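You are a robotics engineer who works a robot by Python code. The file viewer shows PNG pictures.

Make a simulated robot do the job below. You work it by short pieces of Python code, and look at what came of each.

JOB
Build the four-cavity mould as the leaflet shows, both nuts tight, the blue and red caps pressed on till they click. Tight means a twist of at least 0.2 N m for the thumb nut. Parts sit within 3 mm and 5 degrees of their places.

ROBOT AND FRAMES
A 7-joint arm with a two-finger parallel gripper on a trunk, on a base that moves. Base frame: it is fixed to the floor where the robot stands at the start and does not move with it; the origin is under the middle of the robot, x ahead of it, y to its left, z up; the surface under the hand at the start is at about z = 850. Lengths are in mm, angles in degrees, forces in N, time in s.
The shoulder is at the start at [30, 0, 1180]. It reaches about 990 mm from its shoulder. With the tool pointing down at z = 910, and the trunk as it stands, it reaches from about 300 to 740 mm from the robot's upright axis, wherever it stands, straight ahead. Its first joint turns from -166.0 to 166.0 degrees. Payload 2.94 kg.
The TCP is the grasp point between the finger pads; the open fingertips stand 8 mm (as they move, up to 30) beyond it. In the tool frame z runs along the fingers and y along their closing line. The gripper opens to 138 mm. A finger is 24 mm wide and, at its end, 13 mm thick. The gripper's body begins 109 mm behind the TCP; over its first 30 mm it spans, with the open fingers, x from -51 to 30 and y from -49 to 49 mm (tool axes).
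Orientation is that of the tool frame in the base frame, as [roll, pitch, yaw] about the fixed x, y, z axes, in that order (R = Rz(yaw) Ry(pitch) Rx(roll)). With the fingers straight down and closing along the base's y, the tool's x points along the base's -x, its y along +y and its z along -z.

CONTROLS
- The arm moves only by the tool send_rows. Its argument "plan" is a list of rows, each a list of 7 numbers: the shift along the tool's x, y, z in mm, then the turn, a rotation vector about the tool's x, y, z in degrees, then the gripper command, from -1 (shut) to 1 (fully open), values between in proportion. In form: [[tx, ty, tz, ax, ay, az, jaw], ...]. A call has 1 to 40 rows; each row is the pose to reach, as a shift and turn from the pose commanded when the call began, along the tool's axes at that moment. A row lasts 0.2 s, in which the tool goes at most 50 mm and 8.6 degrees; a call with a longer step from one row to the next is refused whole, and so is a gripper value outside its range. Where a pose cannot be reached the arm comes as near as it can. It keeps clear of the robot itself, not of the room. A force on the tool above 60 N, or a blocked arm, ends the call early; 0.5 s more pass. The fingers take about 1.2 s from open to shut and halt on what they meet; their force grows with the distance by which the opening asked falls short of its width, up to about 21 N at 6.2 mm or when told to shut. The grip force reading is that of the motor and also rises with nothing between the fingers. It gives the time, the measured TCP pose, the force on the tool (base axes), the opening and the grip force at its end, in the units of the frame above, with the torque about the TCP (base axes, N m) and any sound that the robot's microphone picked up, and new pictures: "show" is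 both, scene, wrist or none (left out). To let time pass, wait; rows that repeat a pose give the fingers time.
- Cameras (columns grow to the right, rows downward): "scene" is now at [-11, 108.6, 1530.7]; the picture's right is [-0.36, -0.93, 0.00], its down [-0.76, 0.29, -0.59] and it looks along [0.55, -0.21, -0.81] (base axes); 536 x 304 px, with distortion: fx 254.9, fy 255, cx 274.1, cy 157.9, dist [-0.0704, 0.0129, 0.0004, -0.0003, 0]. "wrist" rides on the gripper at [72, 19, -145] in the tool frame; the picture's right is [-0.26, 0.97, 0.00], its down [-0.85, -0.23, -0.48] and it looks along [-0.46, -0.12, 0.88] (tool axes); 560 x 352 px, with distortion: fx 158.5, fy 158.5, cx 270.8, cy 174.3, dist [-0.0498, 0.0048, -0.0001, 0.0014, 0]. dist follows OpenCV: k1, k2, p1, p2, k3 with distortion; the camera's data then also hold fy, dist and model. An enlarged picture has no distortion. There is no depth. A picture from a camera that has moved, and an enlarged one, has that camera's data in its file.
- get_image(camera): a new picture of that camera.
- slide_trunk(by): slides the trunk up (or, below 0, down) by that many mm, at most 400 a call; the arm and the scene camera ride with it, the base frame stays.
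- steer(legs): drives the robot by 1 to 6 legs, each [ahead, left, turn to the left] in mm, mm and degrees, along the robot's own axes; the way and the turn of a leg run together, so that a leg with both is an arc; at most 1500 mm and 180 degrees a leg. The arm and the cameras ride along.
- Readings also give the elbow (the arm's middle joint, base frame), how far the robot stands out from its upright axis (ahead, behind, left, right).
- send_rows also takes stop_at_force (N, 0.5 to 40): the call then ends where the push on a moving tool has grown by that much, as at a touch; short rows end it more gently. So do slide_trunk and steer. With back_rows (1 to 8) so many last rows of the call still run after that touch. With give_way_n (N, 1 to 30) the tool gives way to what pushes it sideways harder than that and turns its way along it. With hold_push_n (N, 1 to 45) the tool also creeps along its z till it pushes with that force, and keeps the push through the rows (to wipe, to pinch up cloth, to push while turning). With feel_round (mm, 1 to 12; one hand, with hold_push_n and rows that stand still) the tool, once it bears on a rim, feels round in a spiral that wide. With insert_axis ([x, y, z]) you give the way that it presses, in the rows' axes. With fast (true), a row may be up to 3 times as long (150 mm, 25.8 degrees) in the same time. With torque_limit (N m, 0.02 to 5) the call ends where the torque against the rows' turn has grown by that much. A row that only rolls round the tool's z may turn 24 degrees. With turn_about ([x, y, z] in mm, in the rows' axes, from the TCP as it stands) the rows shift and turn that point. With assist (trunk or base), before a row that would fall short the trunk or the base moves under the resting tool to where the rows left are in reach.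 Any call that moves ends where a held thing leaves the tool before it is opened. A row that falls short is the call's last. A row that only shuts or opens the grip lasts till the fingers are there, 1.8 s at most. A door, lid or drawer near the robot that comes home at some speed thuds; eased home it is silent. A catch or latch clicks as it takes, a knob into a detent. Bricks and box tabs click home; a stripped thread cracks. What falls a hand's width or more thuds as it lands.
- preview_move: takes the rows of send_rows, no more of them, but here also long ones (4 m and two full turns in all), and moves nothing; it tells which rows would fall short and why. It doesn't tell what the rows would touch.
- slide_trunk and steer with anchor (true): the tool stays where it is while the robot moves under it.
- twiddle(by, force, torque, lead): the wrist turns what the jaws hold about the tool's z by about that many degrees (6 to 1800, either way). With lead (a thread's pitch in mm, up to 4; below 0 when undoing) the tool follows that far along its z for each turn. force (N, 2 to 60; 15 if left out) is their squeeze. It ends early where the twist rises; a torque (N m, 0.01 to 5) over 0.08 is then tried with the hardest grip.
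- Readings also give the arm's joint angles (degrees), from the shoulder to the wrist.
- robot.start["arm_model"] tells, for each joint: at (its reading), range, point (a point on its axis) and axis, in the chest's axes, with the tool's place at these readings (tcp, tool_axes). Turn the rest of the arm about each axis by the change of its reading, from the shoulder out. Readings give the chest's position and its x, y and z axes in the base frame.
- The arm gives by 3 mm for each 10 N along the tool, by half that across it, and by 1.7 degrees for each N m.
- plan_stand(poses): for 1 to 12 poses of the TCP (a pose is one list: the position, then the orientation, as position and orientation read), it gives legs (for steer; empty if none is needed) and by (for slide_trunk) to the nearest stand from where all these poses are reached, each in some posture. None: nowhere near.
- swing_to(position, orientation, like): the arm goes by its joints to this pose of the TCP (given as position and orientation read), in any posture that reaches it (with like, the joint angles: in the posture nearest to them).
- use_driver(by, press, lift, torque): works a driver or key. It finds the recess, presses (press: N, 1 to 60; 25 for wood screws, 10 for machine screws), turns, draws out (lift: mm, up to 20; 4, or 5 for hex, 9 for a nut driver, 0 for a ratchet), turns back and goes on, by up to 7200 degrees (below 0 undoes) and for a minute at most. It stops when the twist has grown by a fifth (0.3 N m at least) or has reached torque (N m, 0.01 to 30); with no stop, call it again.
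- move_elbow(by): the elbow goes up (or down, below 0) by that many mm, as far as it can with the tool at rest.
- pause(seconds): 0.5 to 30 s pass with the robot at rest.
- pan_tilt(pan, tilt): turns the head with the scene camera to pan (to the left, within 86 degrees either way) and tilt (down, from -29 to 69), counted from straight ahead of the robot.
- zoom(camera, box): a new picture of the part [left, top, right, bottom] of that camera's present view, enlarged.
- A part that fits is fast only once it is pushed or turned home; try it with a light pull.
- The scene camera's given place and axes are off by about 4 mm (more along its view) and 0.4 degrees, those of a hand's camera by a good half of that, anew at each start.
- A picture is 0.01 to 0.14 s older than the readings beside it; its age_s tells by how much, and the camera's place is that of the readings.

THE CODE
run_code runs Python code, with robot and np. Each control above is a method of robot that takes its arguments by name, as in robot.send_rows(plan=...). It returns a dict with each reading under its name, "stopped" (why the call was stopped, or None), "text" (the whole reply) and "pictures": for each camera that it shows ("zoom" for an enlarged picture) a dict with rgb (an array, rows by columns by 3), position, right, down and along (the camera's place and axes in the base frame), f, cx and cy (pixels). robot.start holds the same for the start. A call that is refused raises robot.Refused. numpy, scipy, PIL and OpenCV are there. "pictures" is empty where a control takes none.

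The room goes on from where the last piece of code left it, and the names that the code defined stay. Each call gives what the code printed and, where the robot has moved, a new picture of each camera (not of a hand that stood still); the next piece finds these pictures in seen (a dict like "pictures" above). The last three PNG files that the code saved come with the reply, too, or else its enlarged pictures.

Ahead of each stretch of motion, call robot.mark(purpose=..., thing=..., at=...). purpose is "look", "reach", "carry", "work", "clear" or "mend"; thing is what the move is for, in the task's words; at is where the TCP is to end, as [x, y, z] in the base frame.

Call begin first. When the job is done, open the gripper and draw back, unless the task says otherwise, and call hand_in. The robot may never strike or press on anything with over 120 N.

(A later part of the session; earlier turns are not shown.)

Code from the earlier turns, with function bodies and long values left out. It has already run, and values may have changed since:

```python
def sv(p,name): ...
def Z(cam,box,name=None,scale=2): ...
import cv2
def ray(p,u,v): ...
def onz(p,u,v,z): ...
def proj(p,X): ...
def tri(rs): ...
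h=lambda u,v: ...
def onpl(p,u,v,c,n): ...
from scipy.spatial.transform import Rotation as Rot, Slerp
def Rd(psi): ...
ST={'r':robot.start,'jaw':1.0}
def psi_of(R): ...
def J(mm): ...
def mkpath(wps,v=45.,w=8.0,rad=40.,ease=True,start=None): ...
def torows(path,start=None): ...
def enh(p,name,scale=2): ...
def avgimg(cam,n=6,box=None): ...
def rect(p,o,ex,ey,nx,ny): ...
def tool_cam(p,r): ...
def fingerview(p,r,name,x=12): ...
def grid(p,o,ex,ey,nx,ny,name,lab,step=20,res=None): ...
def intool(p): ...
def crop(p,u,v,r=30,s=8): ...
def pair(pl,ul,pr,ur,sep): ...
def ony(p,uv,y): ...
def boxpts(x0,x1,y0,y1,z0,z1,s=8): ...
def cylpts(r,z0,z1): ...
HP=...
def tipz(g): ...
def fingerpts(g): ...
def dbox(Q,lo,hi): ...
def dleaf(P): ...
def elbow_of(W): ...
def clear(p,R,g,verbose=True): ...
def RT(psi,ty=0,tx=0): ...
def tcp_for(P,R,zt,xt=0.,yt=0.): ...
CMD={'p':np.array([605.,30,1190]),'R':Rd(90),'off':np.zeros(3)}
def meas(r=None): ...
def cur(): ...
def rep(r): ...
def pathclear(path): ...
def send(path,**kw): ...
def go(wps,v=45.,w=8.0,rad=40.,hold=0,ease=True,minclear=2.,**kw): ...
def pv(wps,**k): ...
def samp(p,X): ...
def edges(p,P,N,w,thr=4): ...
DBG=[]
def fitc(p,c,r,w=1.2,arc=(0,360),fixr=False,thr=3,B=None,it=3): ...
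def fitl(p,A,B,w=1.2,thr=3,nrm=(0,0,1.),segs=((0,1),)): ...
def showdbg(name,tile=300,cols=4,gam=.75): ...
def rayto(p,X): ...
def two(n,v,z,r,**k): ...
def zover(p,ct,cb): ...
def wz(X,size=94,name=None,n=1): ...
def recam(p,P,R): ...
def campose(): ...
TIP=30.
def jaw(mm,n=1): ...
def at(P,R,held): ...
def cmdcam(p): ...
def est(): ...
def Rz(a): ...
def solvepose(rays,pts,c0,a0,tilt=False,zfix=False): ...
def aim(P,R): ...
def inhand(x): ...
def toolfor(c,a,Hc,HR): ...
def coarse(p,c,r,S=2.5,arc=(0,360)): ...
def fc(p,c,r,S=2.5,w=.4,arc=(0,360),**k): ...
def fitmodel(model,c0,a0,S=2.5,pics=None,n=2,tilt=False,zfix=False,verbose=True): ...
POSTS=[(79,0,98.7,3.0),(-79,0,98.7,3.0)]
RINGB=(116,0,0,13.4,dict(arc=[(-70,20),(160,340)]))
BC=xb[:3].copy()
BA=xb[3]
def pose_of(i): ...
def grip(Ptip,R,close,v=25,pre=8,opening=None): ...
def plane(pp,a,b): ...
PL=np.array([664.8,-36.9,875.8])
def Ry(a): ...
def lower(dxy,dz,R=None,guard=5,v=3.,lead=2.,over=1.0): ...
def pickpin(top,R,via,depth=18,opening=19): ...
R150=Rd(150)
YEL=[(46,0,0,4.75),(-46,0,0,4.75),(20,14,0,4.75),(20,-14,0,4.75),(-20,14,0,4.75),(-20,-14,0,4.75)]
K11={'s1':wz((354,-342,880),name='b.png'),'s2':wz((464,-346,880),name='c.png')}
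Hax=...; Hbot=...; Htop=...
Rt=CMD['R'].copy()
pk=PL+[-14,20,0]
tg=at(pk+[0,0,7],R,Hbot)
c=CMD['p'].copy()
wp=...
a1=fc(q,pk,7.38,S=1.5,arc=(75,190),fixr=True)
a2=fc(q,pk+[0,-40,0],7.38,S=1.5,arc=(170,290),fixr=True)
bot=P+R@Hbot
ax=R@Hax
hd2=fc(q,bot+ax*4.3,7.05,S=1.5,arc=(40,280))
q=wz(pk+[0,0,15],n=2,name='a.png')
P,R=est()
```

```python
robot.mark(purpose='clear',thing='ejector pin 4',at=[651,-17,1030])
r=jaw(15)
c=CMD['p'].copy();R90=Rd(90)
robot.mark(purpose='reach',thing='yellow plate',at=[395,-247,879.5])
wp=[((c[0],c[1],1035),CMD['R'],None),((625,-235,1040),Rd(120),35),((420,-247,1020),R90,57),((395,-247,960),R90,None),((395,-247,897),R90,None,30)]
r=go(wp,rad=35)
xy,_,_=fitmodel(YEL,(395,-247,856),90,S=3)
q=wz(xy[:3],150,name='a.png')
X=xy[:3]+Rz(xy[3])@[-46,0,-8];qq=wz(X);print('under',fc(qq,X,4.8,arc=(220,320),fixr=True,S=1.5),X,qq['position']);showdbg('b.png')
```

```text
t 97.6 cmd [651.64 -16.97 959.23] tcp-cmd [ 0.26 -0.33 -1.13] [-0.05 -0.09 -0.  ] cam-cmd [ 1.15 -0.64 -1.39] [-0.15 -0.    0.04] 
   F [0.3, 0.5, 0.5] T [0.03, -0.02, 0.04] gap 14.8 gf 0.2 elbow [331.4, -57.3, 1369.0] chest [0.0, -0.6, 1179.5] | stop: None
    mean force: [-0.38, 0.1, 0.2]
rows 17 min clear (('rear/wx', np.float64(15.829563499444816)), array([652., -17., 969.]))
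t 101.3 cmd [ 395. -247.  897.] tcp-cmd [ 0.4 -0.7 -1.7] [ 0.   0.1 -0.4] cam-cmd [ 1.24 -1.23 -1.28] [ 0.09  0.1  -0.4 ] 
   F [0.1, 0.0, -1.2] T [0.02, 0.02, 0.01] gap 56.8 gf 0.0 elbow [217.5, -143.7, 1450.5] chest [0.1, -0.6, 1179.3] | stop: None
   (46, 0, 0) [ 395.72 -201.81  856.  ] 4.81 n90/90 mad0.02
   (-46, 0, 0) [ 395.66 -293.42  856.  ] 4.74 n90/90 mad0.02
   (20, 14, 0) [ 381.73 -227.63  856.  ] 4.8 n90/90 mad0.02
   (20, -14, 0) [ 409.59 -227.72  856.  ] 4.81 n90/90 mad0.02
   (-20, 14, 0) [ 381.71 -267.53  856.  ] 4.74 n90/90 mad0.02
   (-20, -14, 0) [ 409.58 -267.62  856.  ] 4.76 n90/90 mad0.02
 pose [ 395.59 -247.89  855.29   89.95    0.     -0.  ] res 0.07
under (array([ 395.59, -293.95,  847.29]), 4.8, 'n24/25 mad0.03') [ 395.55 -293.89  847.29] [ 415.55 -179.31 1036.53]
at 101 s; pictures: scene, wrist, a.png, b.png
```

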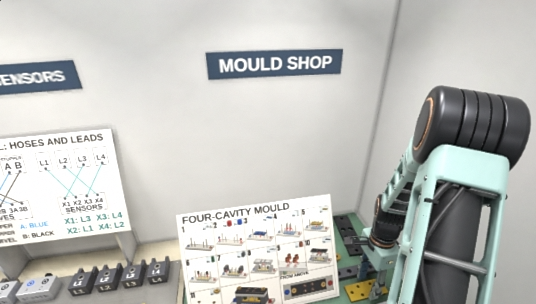

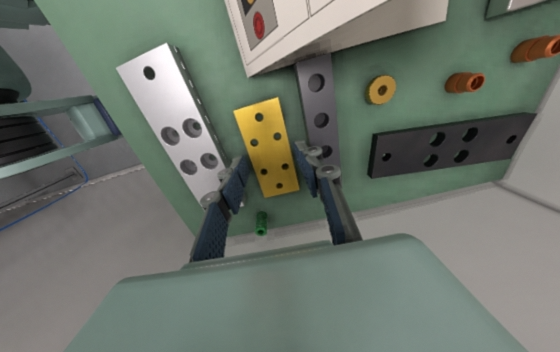

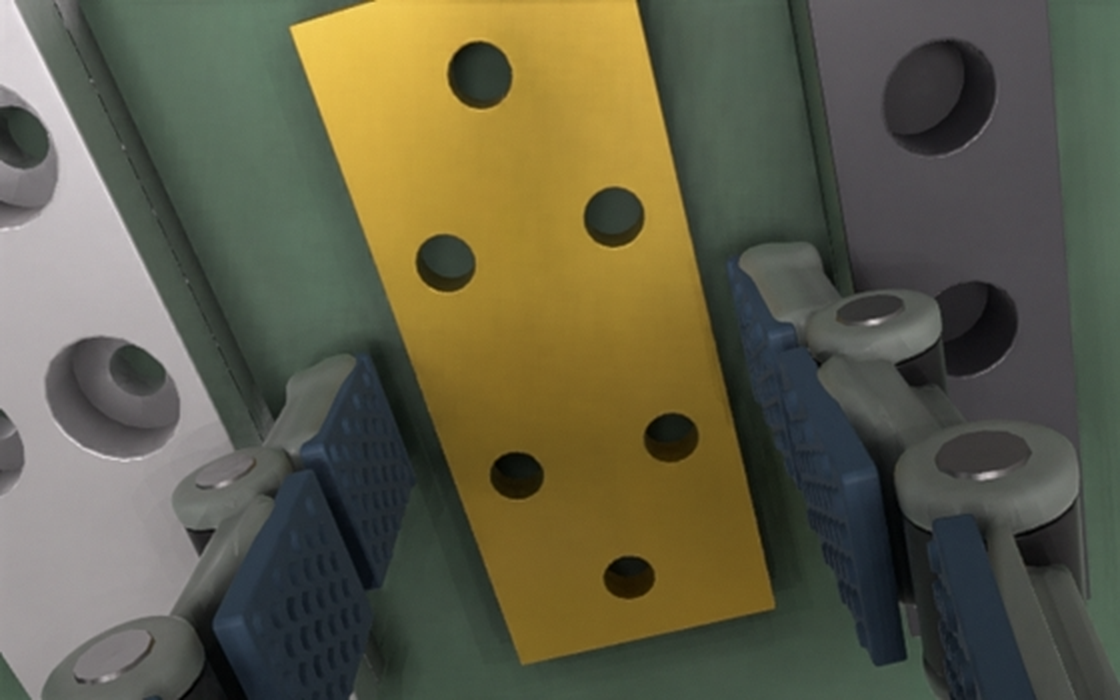

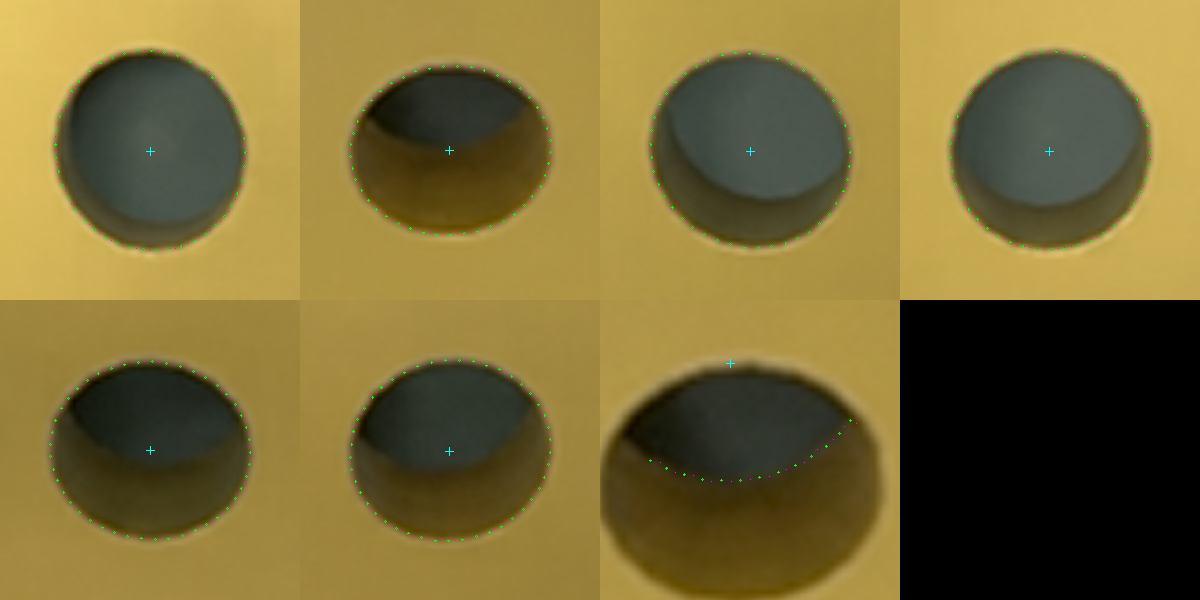

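```python
K13={'s1':wz((354,-342,875),name='b.png',n=2),'blk':wz((612,-292,860),200,n=2),'white':wz((310,-210,868),220,n=2)}
tg,Rt=aim((xy[0],xy[1],879.0),Rd(xy[3]))
r=go([(tg,Rt,None,10)],hold=1)
r=jaw(42)
xy,rays,pts=fitmodel(YEL,xy[:3],xy[3],S=2);DBG.clear()
Hc,HR=inhand(xy);print(Hc,Rot.from_matrix(HR).as_euler('xyz',degrees=True),solvepose(rays,pts,xy[:3],xy[3],tilt=True)[0])
q=wz(xy[:3],150,name='a.png')
```

```text
rows 5 min clear (('cam/leaf', np.float64(45.20351336488504)), array([ 395., -247.,  880.]))
t 102.4 cmd [ 394.76 -246.92  880.49] tcp-cmd [-0.06 -0.88 -0.29] [-0.05  0.1  -0.15] cam-cmd [ 0.38 -0.57 -0.91] [ 0.1   0.25 -0.26] 
   F [-0.5, -0.2, -0.4] T [-0.01, -0.03, 0.0] gap 56.8 gf 0.1 elbow [224.2, -147.7, 1444.4] chest [0.0, -0.6, 1179.2] | stop: None
t 103.0 cmd [ 394.76 -246.92  880.49] tcp-cmd [ 0.04 -0.88 -0.09] [-0.05  0.1  -0.15] cam-cmd [ 0.46 -0.64 -0.77] [ 0.07  0.25 -0.27] 
   F [0.3, 0.8, 0.2] T [0.08, 0.0, 0.0] gap 50.3 gf 15.8 elbow [224.2, -147.7, 1444.4] chest [0.0, -0.6, 1179.3] | stop: None
    mean force: [-0.2, 0.18, 0.25]
   (46, 0, 0) [ 395.03 -201.71  855.29] 4.83 n90/90 mad0.02
   (-46, 0, 0) [ 395.06 -293.89  855.29] 4.77 n90/90 mad0.03
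   (20, 14, 0) [ 380.99 -227.72  855.29] 4.83 n90/90 mad0.02
   (20, -14, 0) [ 409.03 -227.75  855.29] 4.83 n90/90 mad0.02
   (-20, 14, 0) [ 380.98 -267.93  855.29] 4.78 n90/90 mad0.02
   (-20, -14, 0) [ 409.05 -267.9   855.29] 4.79 n90/90 mad0.02
 pose [ 395.07 -247.64  855.7    90.01    0.      0.  ] res 0.05
[ 0.05  0.09 24.36] [179.93   0.04   0.12] [ 395.08 -247.63  855.73   90.01    0.03    0.  ]
at 103 s; pictures: scene, wrist, b.png, a.png
```

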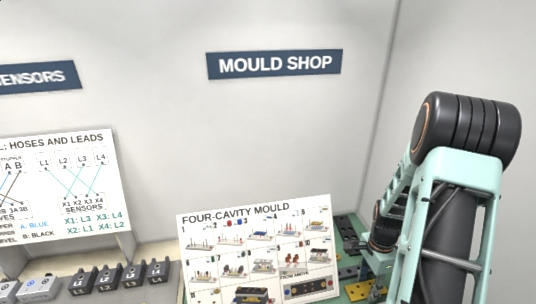

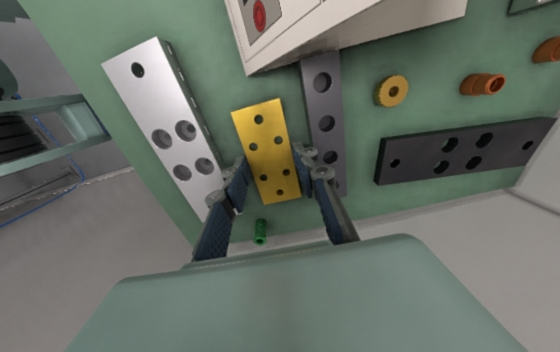

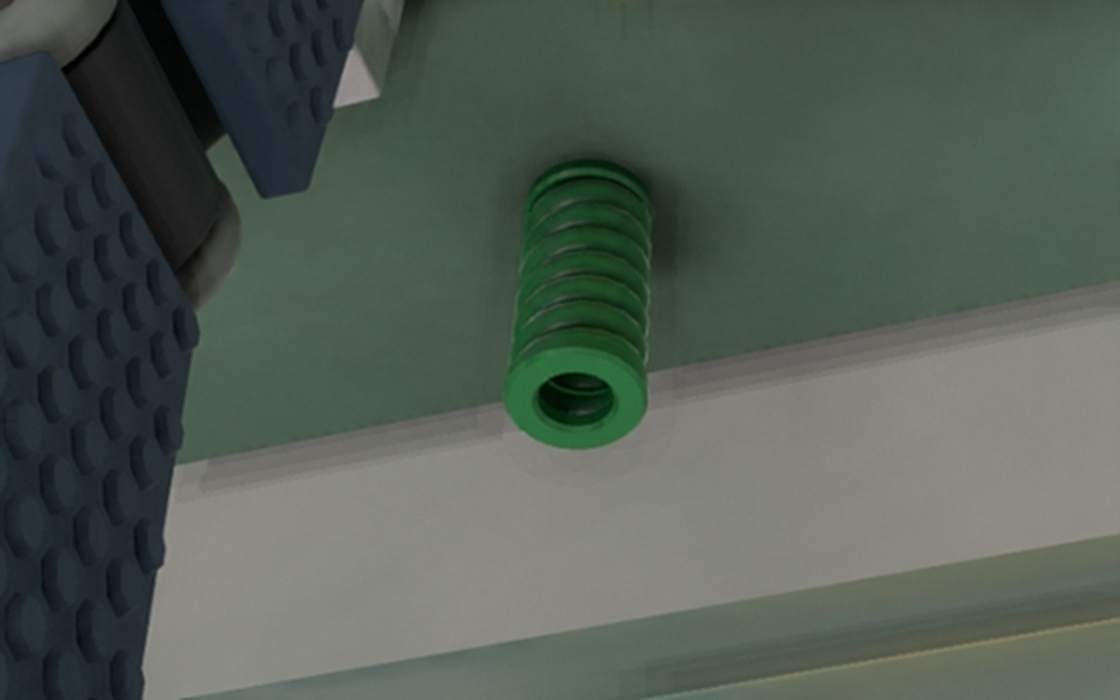

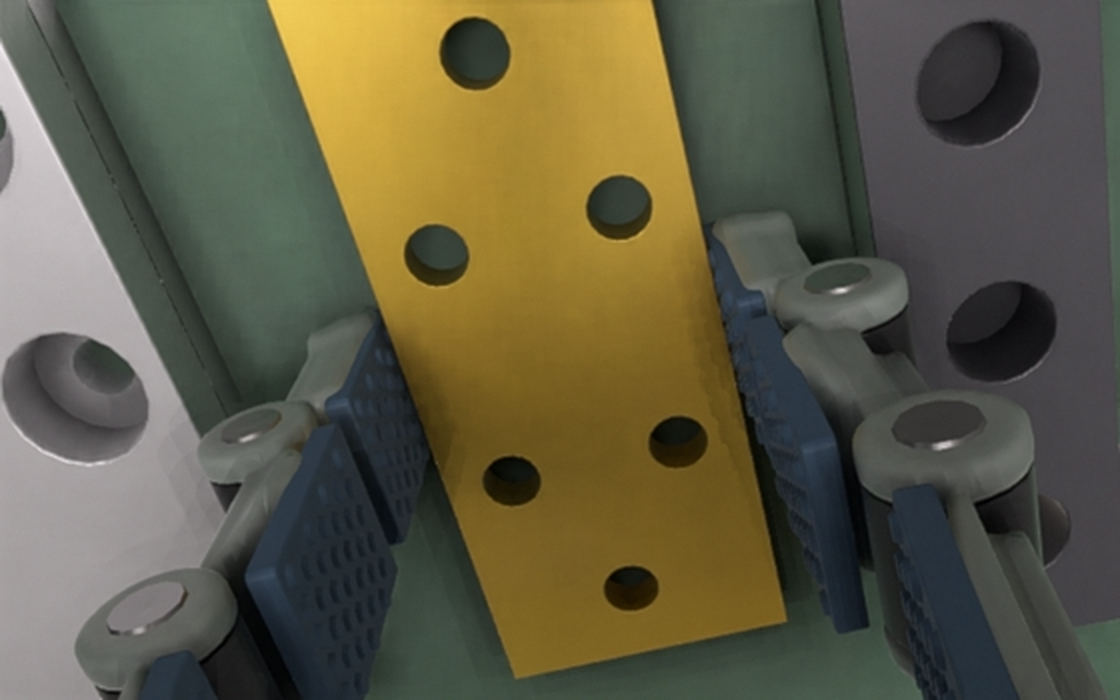

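```python
HP['held']=boxpts(-60,60,-25,25,24,33)
YC=np.array([665.1,-36.8,0]);YA=89.85
tg,Rt=toolfor(YC+[0,0,957],YA,Hc,HR);print(tg,psi_of(Rt))
robot.mark(purpose='carry',thing='yellow plate',at=list(map(float,tg-[0,0,73])))
c=CMD['p'].copy()
wp=[((397,-250,1035),CMD['R'],None),((630,-250,1040),Rt,None),((tg[0],tg[1],1040),Rt,None),(tg,Rt,None,25)]
r=go(wp,rad=50)
P,R=est()
xp,rays,pts=fitmodel(YEL,P+R@Hc,psi_of(R@HR),S=1.5);print(solvepose(rays,pts,xp[:3],xp[3],tilt=True)[0])
xb,_,_=fitmodel(POSTS+[RINGB,(116,0,17.5,6.3)],BC,BA)
q=wz(YC+[0,0,950],130,name='a.png',n=2);showdbg('b.png',cols=5)
```

```text
[665.04 -36.84 981.36] 89.97413646243378
rows 17 min clear (('body/wx', np.float64(13.213530494504198)), array([ 665.,  -37., 1006.]))
t 106.9 cmd [665.04 -36.84 981.36] tcp-cmd [ 0.36  1.34 -1.26] [-0.16 -0.17  0.23] cam-cmd [ 0.86  0.69 -0.46] [-0.12 -0.07  0.2 ] 
   F [0.4, 0.1, -1.5] T [0.03, 0.0, -0.02] gap 50.3 gf 20.4 elbow [334.0, -38.2, 1372.1] chest [0.1, -0.6, 1178.7] | stop: None
   (46, 0, 0) [665.74  10.18 956.14] 4.88 n90/90 mad0.02
   (-46, 0, 0) [665.8  -81.85 956.14] 4.8 n90/90 mad0.02
   (20, 14, 0) [651.72 -15.86 956.14] 4.85 n89/90 mad0.02
   (20, -14, 0) [679.68 -15.83 956.14] 4.82 n90/90 mad0.02
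   (-20, 14, 0) [651.79 -55.85 956.14] 4.81 n87/90 mad0.02
   (-20, -14, 0) [679.78 -55.88 956.14] 4.79 n89/90 mad0.02
 pose [665.76 -35.83 956.19  90.05  -0.    -0.  ] res 0.05
[665.75 -35.83 956.17  90.06  -0.02  -0.21]
   (79, 0, 98.7) [665.75  42.29 965.07] 2.99 n90/90 mad0.01
   (-79, 0, 98.7) [ 665.57 -115.59  965.07] 2.97 n90/90 mad0.02
   (116, 0, 0) [665.81  79.22 866.37] 13.37 n68/68 mad0.03
   (116, 0, 17.5) [665.68  79.13 883.87] 6.21 n90/90 mad0.02
 pose [665.63 -36.76 866.18  89.94  -0.     0.  ] res 0.07
at 107 s; pictures: scene, wrist, a.png, b.png
```

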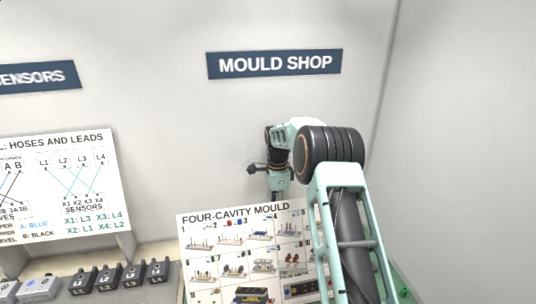

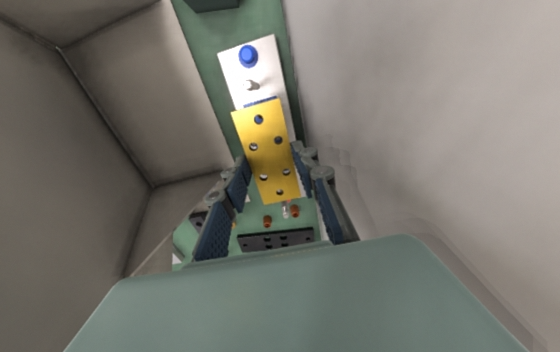

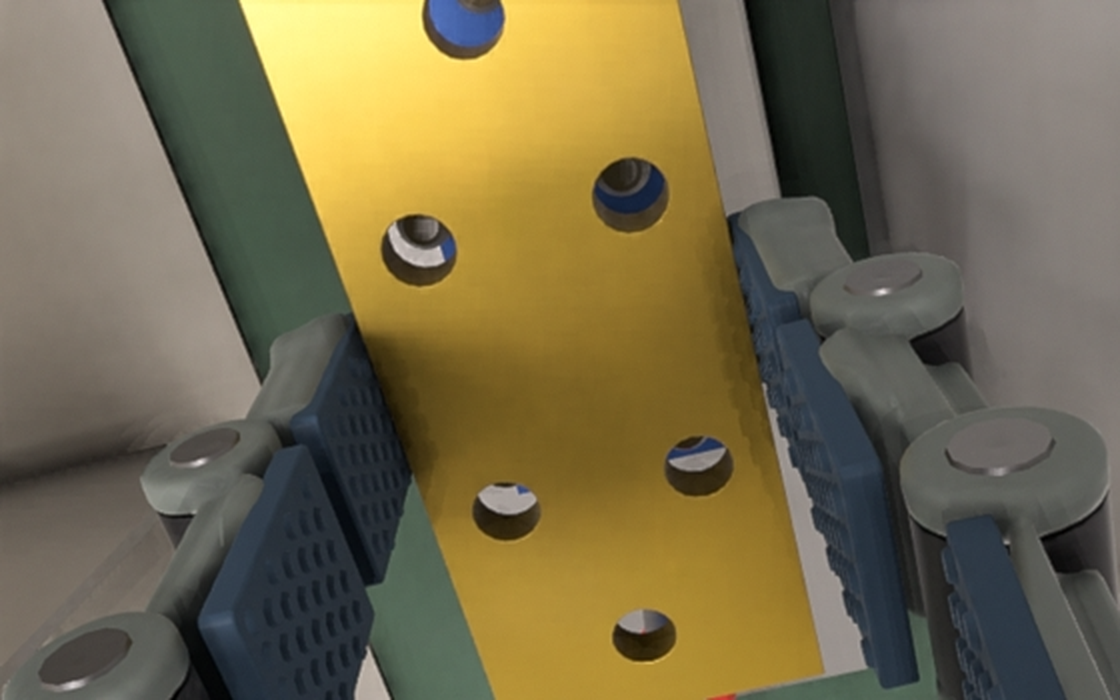

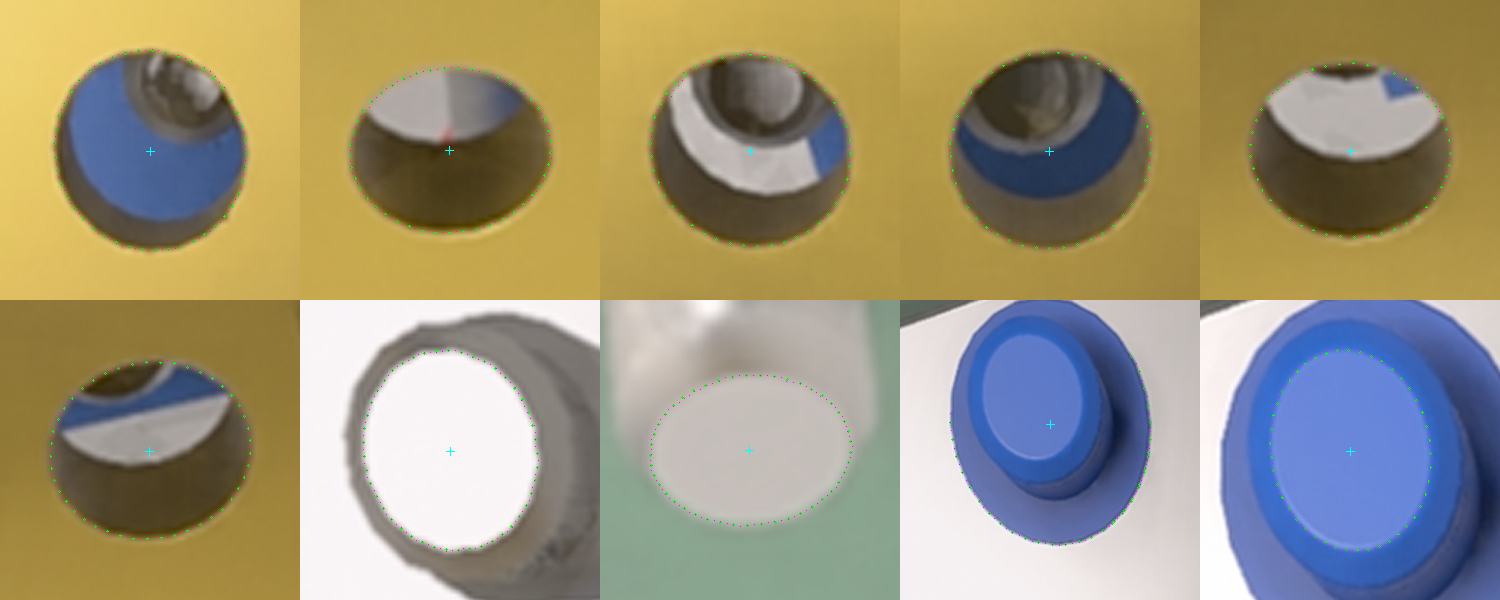

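```python
BC=xb[:3].copy();BA=xb[3]
R0=Rz(-0.15)@CMD['R'];P0=CMD['p']+[-0.3,-1.05,0]
r=go([(P0-[0,0,3],R0,None,3),(P0-[0,0,26],R0,None,3.5),(P0-[0,0,68],R0,None,5),(P0-[0,0,72.8],R0,None,2)],ease=False,rad=0,hold=2,stop_at_force=6)
P,R=est();print(P+R@Hc)
q=wz(YC+[0,0,890],150,name='a.png',n=1)
```

```text
rows 21 min clear (('body/wx', np.float64(13.412974249416152)), array([665., -38., 979.]))
t 111.2 cmd [664.74 -37.89 908.56] tcp-cmd [-0.84 -0.01  0.74] [-0.06 -0.07 -0.12] cam-cmd [ 0.86 -0.03 -0.55] [-0.04 -0.05 -0.1 ] 
   F [0.6, -0.5, -0.3] T [-0.08, 0.03, 0.02] gap 50.3 gf 20.8 elbow [349.2, -37.9, 1340.0] chest [0.0, -0.6, 1178.7] | stop: None
    mean force: [0.1, -0.27, -0.01]
[664.84 -37.89 884.3 ]
at 111 s; pictures: scene, wrist, a.png
```

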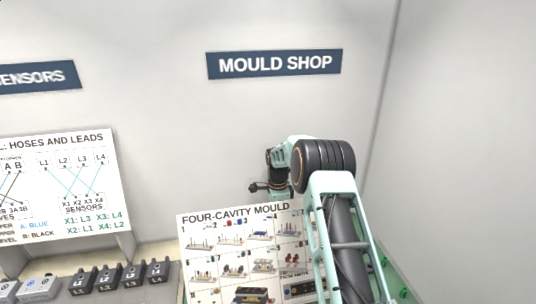

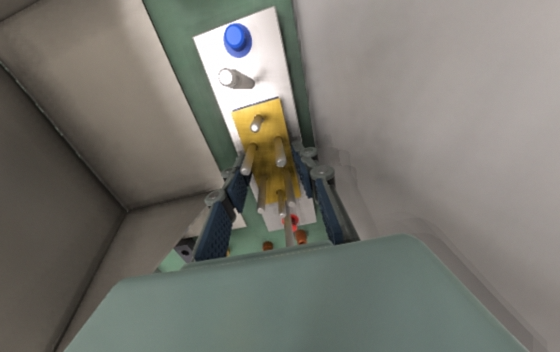

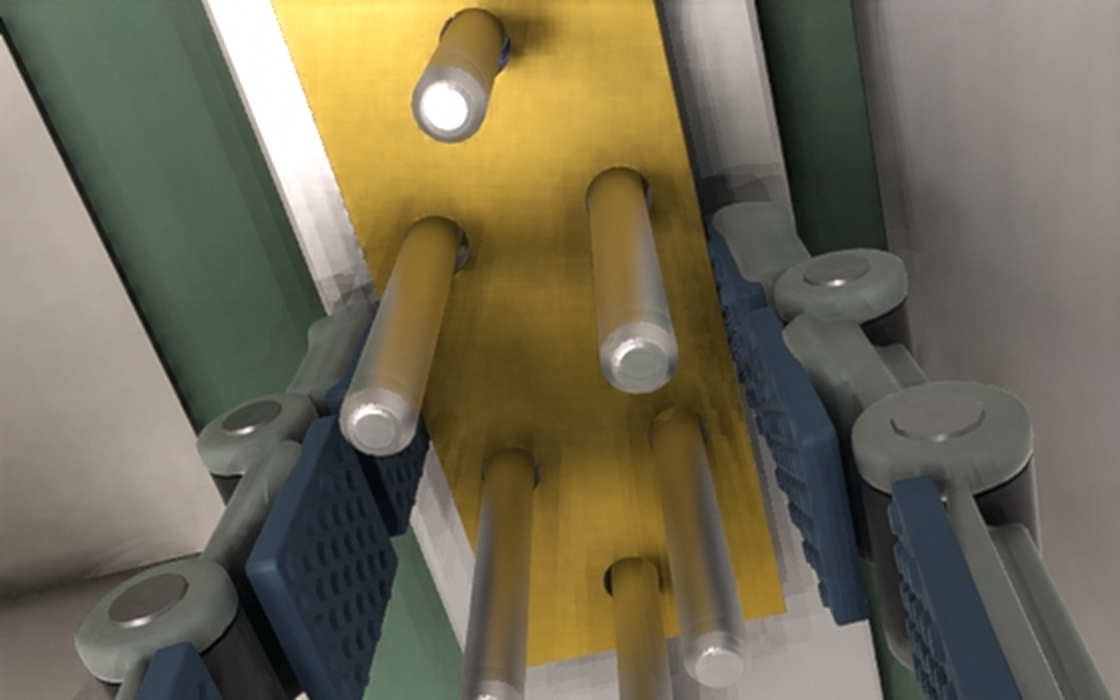

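```python
robot.mark(purpose='clear',thing='yellow plate',at=[665,-38,1020])
r=jaw(56);del HP['held']
q=wz(YC+[0,45,885],n=2)
print(fitl(q,(640,20,884.2),(640,-5,884.2),w=2)[:2],fitl(q,(690,20,884.2),(690,-10,884.2),w=2)[:2]);print(fitmodel([POSTS[0],RINGB,(116,0,17.5,6.3),(46,0,60,2.2)],BC,BA,verbose=False)[0]);DBG.clear()
rs=[]
for p,uv in ((K11['s1'],(568,379)),(K13['s1'],(576,398))):
    c,rr,s=fc(p,onz(p,*h(*uv),884),4.7,S=1.5,w=.6);c2,r2,s2=fc(p,c,8.8,S=1,w=.7,arc=(190,350));print(c,rr,s,c2,r2,s2);rs.append(rayto(p,c))
    cb=fc(p,(c[0],c[1],847.5),8.8,S=4,w=.6,arc=(30,150));print('foot',cb,zover(p,c,cb[0]))
print(tri(rs))
p=K11['s2'];c2=fc(p,onz(p,*h(556,355),884),8.8,S=1.5,w=.6,arc=(130,290));print('s2',c2)
showdbg('a.png')
```

```text
t 111.8 cmd [664.74 -37.89 908.56] tcp-cmd [-0.74  0.89 -1.36] [-0.06 -0.07 -0.12] cam-cmd [ 1.86 -0.3  -0.86] [-0.04 -0.06 -0.12] 
   F [1.3, -1.1, 0.5] T [0.03, 0.01, -0.01] gap 56.4 gf 0.1 elbow [351.8, -39.1, 1341.5] chest [0.0, -0.6, 1178.7] | stop: None
    mean force: [0.26, -0.09, -0.19]
(array([640.86,  20.  , 884.2 ]), array([640.67,  -5.  , 884.2 ])) (array([690.63,  20.  , 884.2 ]), array([690.51, -10.  , 884.2 ]))
 pose [665.58 -36.89 865.91  89.85   0.     0.  ] res 0.05
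[665.58 -36.89 865.91  89.85   0.     0.  ]
[ 355.19 -342.33  884.  ] 4.596652503649737 n90/90 mad0.02 [ 355.08 -342.3   884.  ] 8.619532656944314 n37/40 mad0.06
foot (array([ 354.16, -345.04,  847.5 ]), 8.913487839427816, 'n30/30 mad0.02') [ 354.15 -345.03  880.18]
[ 356.05 -341.84  884.  ] 4.52822925448488 n90/90 mad0.03 [ 356.02 -341.95  884.  ] 8.458207592288325 n40/40 mad0.05
foot (array([ 354.66, -345.66,  847.5 ]), 8.780782123199538, 'n30/30 mad0.01') [ 354.66 -345.66  880.42]
(array([ 355.  , -343.74,  882.14]), [0.33, 0.33])
s2 (array([ 462.82, -345.48,  884.  ]), 8.570875879953395, 'n40/40 mad0.03')
at 112 s; pictures: scene, wrist, a.png
```

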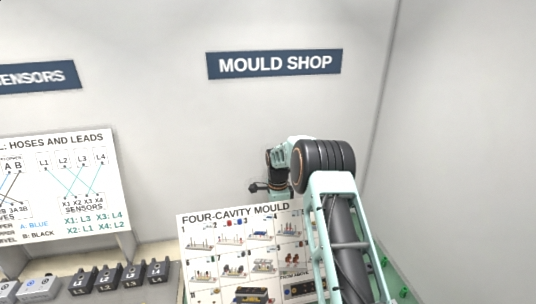

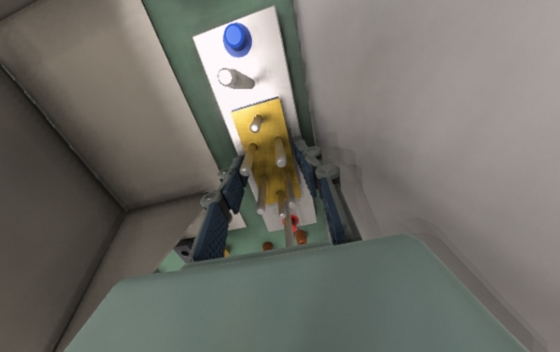

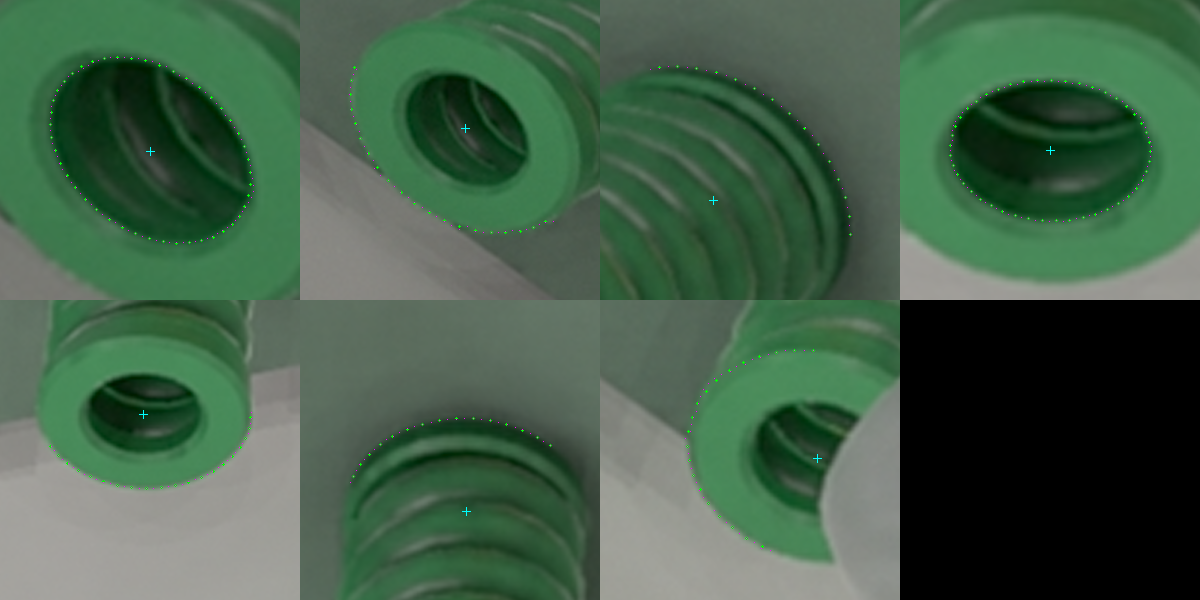

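```python
WALLY=-390.
RS=RT(90,7)
c=CMD['p'].copy()
s2=np.array([463.9,-347.8,881.])
gp=tcp_for(s2-[0,4+1,15],RS,TIP)
robot.mark(purpose='reach',thing='spring 1',at=list(map(float,gp)))
print(clear(gp,RS,28))
wp=[((c[0]-1,c[1],1035),CMD['R'],None),((630,-240,1040),RS,35),((480,-330,1010),RS,28),(gp+[0,3,30],RS,None,30)]
r=go(wp,rad=40)
q=wz(s2,name='a.png',n=2)
ci=fc(q,s2,4.65,S=3,w=.6);co=fc(q,ci[0],8.75,S=1,w=.7,arc=(200,330));cb=fc(q,(ci[0][0],ci[0][1],847.6),8.85,S=2,w=.6,arc=(40,140));print(ci,co,cb);showdbg('b.png')
```

```text
[('rear/wy', 2.6), ('body/wy', 22.9), ('fing/wy', 24.0), ('wrist/wy', 24.1)]
('rear/wy', np.float64(2.6493081913718584))
rows 16 min clear (('rear/wy', np.float64(5.649308191371858)), array([ 464., -346.,  926.]))
t 115.4 cmd [ 463.9  -346.14  925.78] tcp-cmd [ 0.7  -0.76 -0.18] [-0.1  -0.1   0.11] cam-cmd [-0.51 -0.57 -0.18] [-0.15 -0.01 -0.03] 
   F [-1.0, 0.5, -0.6] T [-0.01, 0.01, -0.03] gap 27.8 gf 0.1 elbow [239.9, -162.6, 1424.0] chest [1.2, -0.3, 1179.9] | stop: None
(array([ 464.05, -349.29,  881.  ]), 4.683174014612203, 'n85/90 mad0.03') (array([ 464.32, -349.45,  881.  ]), 8.549493016213393, 'n33/33 mad0.05') (array([ 463.97, -349.62,  847.6 ]), 8.965563319741541, 'n25/25 mad0.02')
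at 115 s; pictures: scene, wrist, a.png, b.png
```

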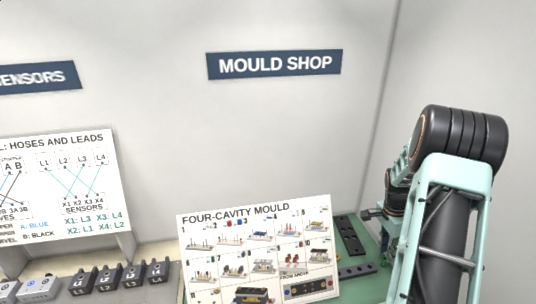

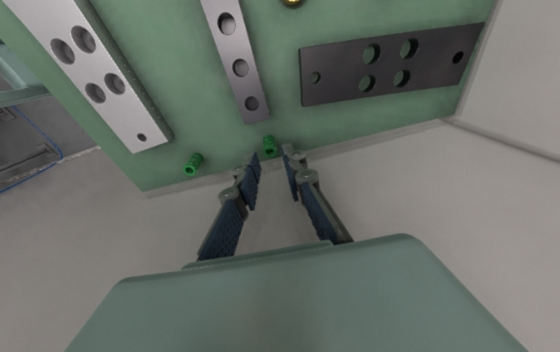

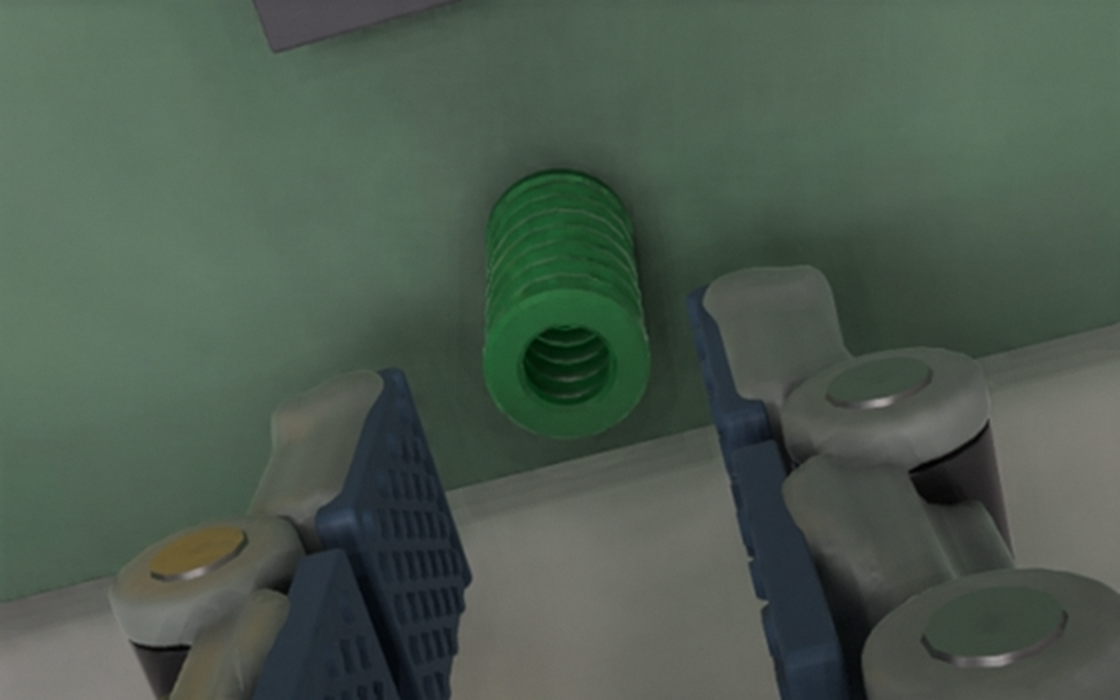

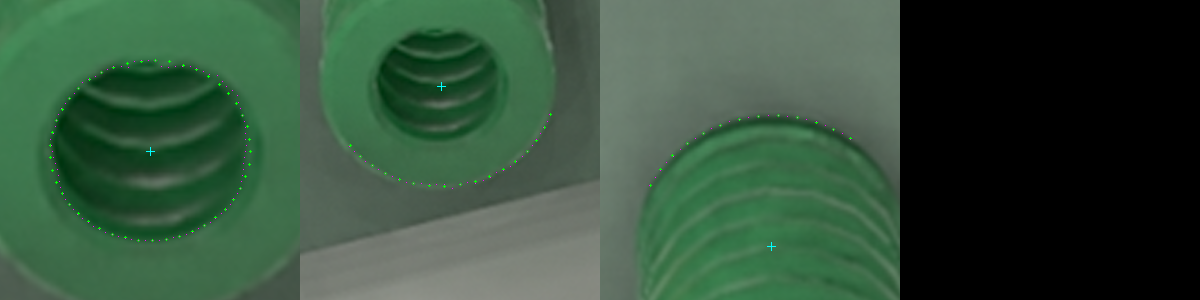

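```python
cz=cmdcam(Z('wrist',[420,90,560,180],'b.png'))
g=cv2.GaussianBlur(cz['rgb'].astype(np.float32).mean(2),(0,0),2)
ys=[]
for z in (900,930,960,990):
    Y=np.arange(-420,-370,.2);v,ok=samp(dict(cz,rgb=np.dstack([g]*3)),np.array([[728,y,z] for y in Y],float));ys.append(Y[np.argmin(v[:,0])])
print('corner y',ys,'table edge',onz(q,*h(600,453),847.6))
WALLY=max(float(np.median(ys))+1,-400)
gp=tcp_for(np.array([464.1,-349.4-0.3,881-15]),RS,TIP);print(clear(gp,RS,28))
tg,Rt=aim(gp,RS)
r=go([(tg+[0,0,8],Rt,None,20),(tg,Rt,None,12)],hold=1)
r=jaw(10)
q=wz(s2,name='a.png',n=2);ci=fc(q,(464.1,-349.4,881),4.65,S=2,w=.6);print(ci);DBG.clear()
P,R=est();Htop=R.T@(ci[0]-P);Hbot=R.T@(ci[0]-[0,0,33.4]-P);print(Htop,Hbot)
```

```text
corner y [np.float64(-394.0000000000015), np.float64(-394.0000000000015), np.float64(-390.0000000000017), np.float64(-372.00000000000273)] table edge [ 461.33 -379.42  847.6 ]
[('rear/wy', 6.7), ('body/wy', 27.0), ('fing/wy', 28.1), ('wrist/wy', 28.2)]
('rear/wy', np.float64(6.749308191373473))
rows 5 min clear (('rear/wy', np.float64(6.746790677047045)), array([ 464., -346.,  921.]))
t 116.7 cmd [ 464.   -345.38  895.96] tcp-cmd [-0.2  -0.62 -0.16] [-0.23 -0.16  0.16] cam-cmd [ 1.89 -1.02 -0.35] [-0.3  -0.12  0.13] 
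   F [0.1, 0.4, 0.3] T [0.0, 0.02, -0.03] gap 27.8 gf 0.0 elbow [248.8, -170.6, 1407.0] chest [1.2, -0.3, 1179.9] | stop: None
t 117.5 cmd [ 464.   -345.38  895.96] tcp-cmd [-0.2  -0.52 -0.26] [-0.23 -0.16  0.16] cam-cmd [ 1.78 -1.02 -0.35] [-0.3  -0.12  0.13] 
   F [-0.5, 0.1, -0.2] T [0.02, 0.0, 0.02] gap 17.4 gf 13.9 elbow [254.2, -171.7, 1408.3] chest [1.2, -0.3, 1179.9] | stop: None
    mean force: [-0.21, 0.14, 0.25]
(array([ 464.99, -349.15,  881.  ]), 4.683941042175637, 'n80/90 mad0.04')
[-1.16  0.18 14.91] [ 2.99  0.13 48.05]
at 118 s; pictures: scene, wrist, b.png, a.png
```

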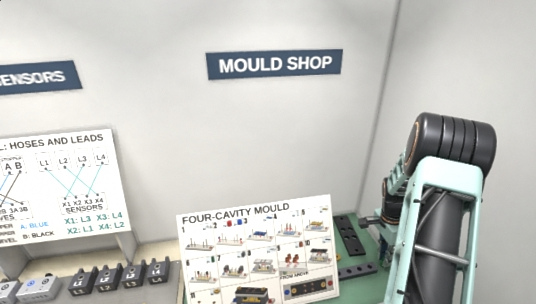

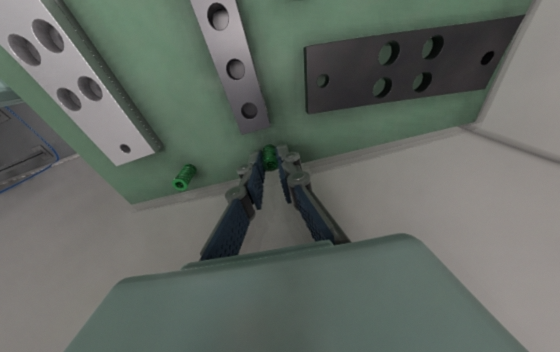

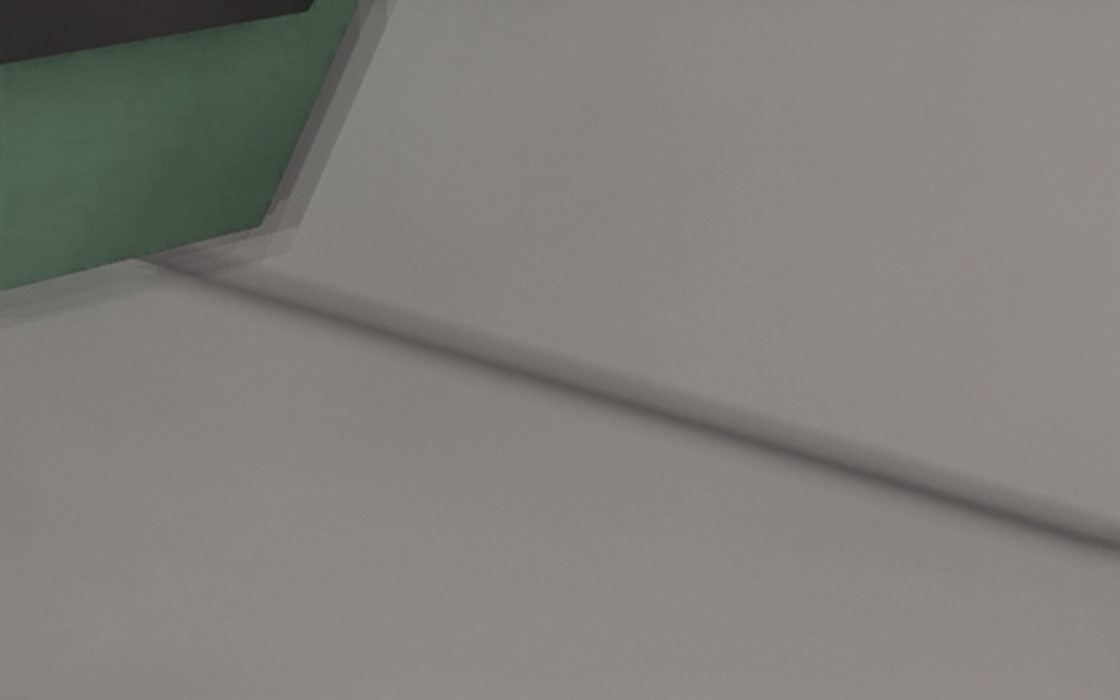

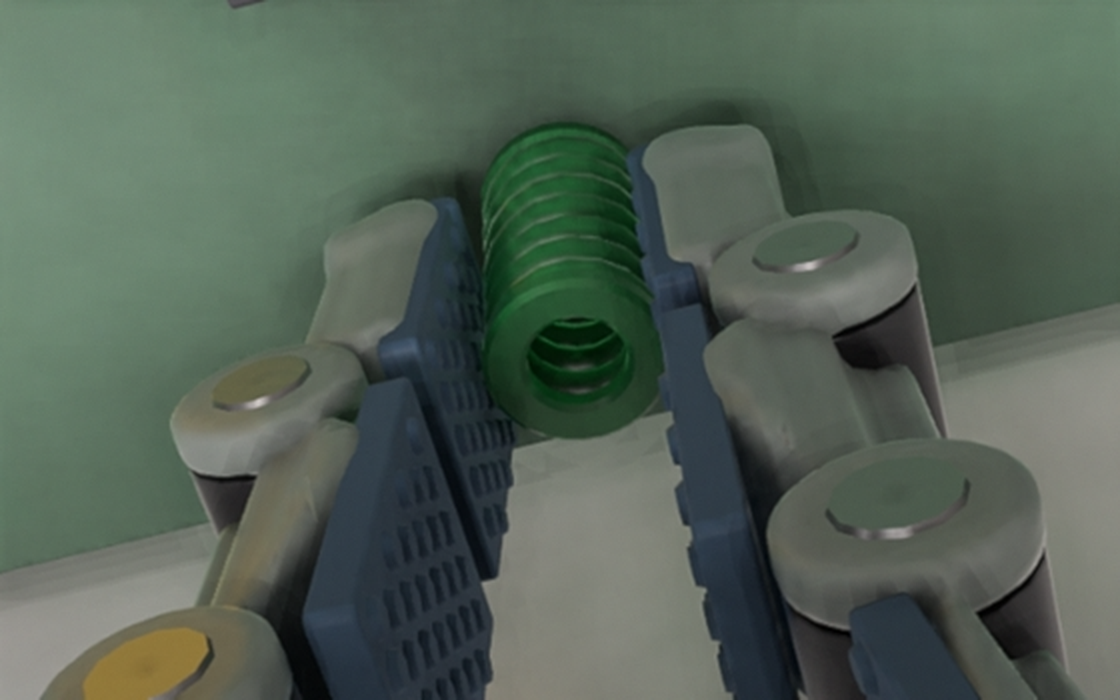

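```python
WALLY=-393.
BC=np.array([665.55,-36.8,866.1]);BA=89.88
def bp(u,v,z): return BC+Rz(BA)@np.array([u,v,z],float)
P,R=est();Rt=CMD['R'].copy()
tg=at(bp(46,0,68),R,Hbot)
robot.mark(purpose='carry',thing='spring 1',at=list(map(float,tg-[0,0,50])))
c=CMD['p'].copy()
wp=[(c+[2,8,90],Rt,None),((625,-240,1045),Rt,None),((tg[0]-2,tg[1],1050),Rt,None),(tg,Rt,None,25)]
r=go(wp,rad=45)
def springcheck(u,feats):
    P,R=est();top=P+R@Htop;bot=P+R@Hbot
    q=wz(bot,name='a.png',n=2)
    ci=fc(q,top,4.68,S=1.5,w=.6);cb=fc(q,bot,8.9,S=1.5,w=.6,arc=(45,135),fixr=True);print('pred',top,bot,'\nseen',ci,cb)
    xb,_,_=fitmodel(feats,BC,BA);g=xb[:3]+Rz(xb[3])@[u,0,60];print('guide',g);showdbg('b.png')
    return ci[0],cb[0],g
ci,cb,g=springcheck(46,[POSTS[0],RINGB,(116,0,17.5,6.3),POSTS[1]])
```

```text
rows 17 min clear (('rear/wy', np.float64(10.019826006194648)), array([ 464., -344.,  906.]))
t 121.3 cmd [665.44  12.2  982.15] tcp-cmd [ 0.06 -0.7  -0.95] [-0.03 -0.06 -0.06] cam-cmd [-0.41 -0.61 -1.5 ] [ 0.09  0.02 -0.07] 
   F [-0.1, 0.5, -0.2] T [0.01, 0.02, -0.03] gap 17.4 gf 13.5 elbow [334.8, 7.7, 1372.6] chest [-0.1, 0.0, 1178.7] | stop: None
pred [665.43   8.62 966.26] [665.36   8.79 932.86] 
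seen (array([665.42,   8.61, 966.26]), 4.671813519367961, 'n86/90 mad0.03') (array([665.08,   8.48, 932.86]), 8.9, 'n23/23 mad0.01')
   (79, 0, 98.7) [665.53  41.39 964.8 ] 3.08 n81/90 mad0.07
   (116, 0, 0) [665.72  78.64 866.1 ] 13.37 n68/68 mad0.03
   (116, 0, 17.5) [665.67  78.6  883.6 ] 6.16 n90/90 mad0.02
   (-79, 0, 98.7) [ 665.46 -116.48  964.8 ] 3.02 n87/90 mad0.03
 pose [665.54 -37.43 866.16  89.94   0.    -0.  ] res 0.15
guide [665.59   8.57 926.16]
at 121 s; pictures: scene, wrist, a.png, b.png
```

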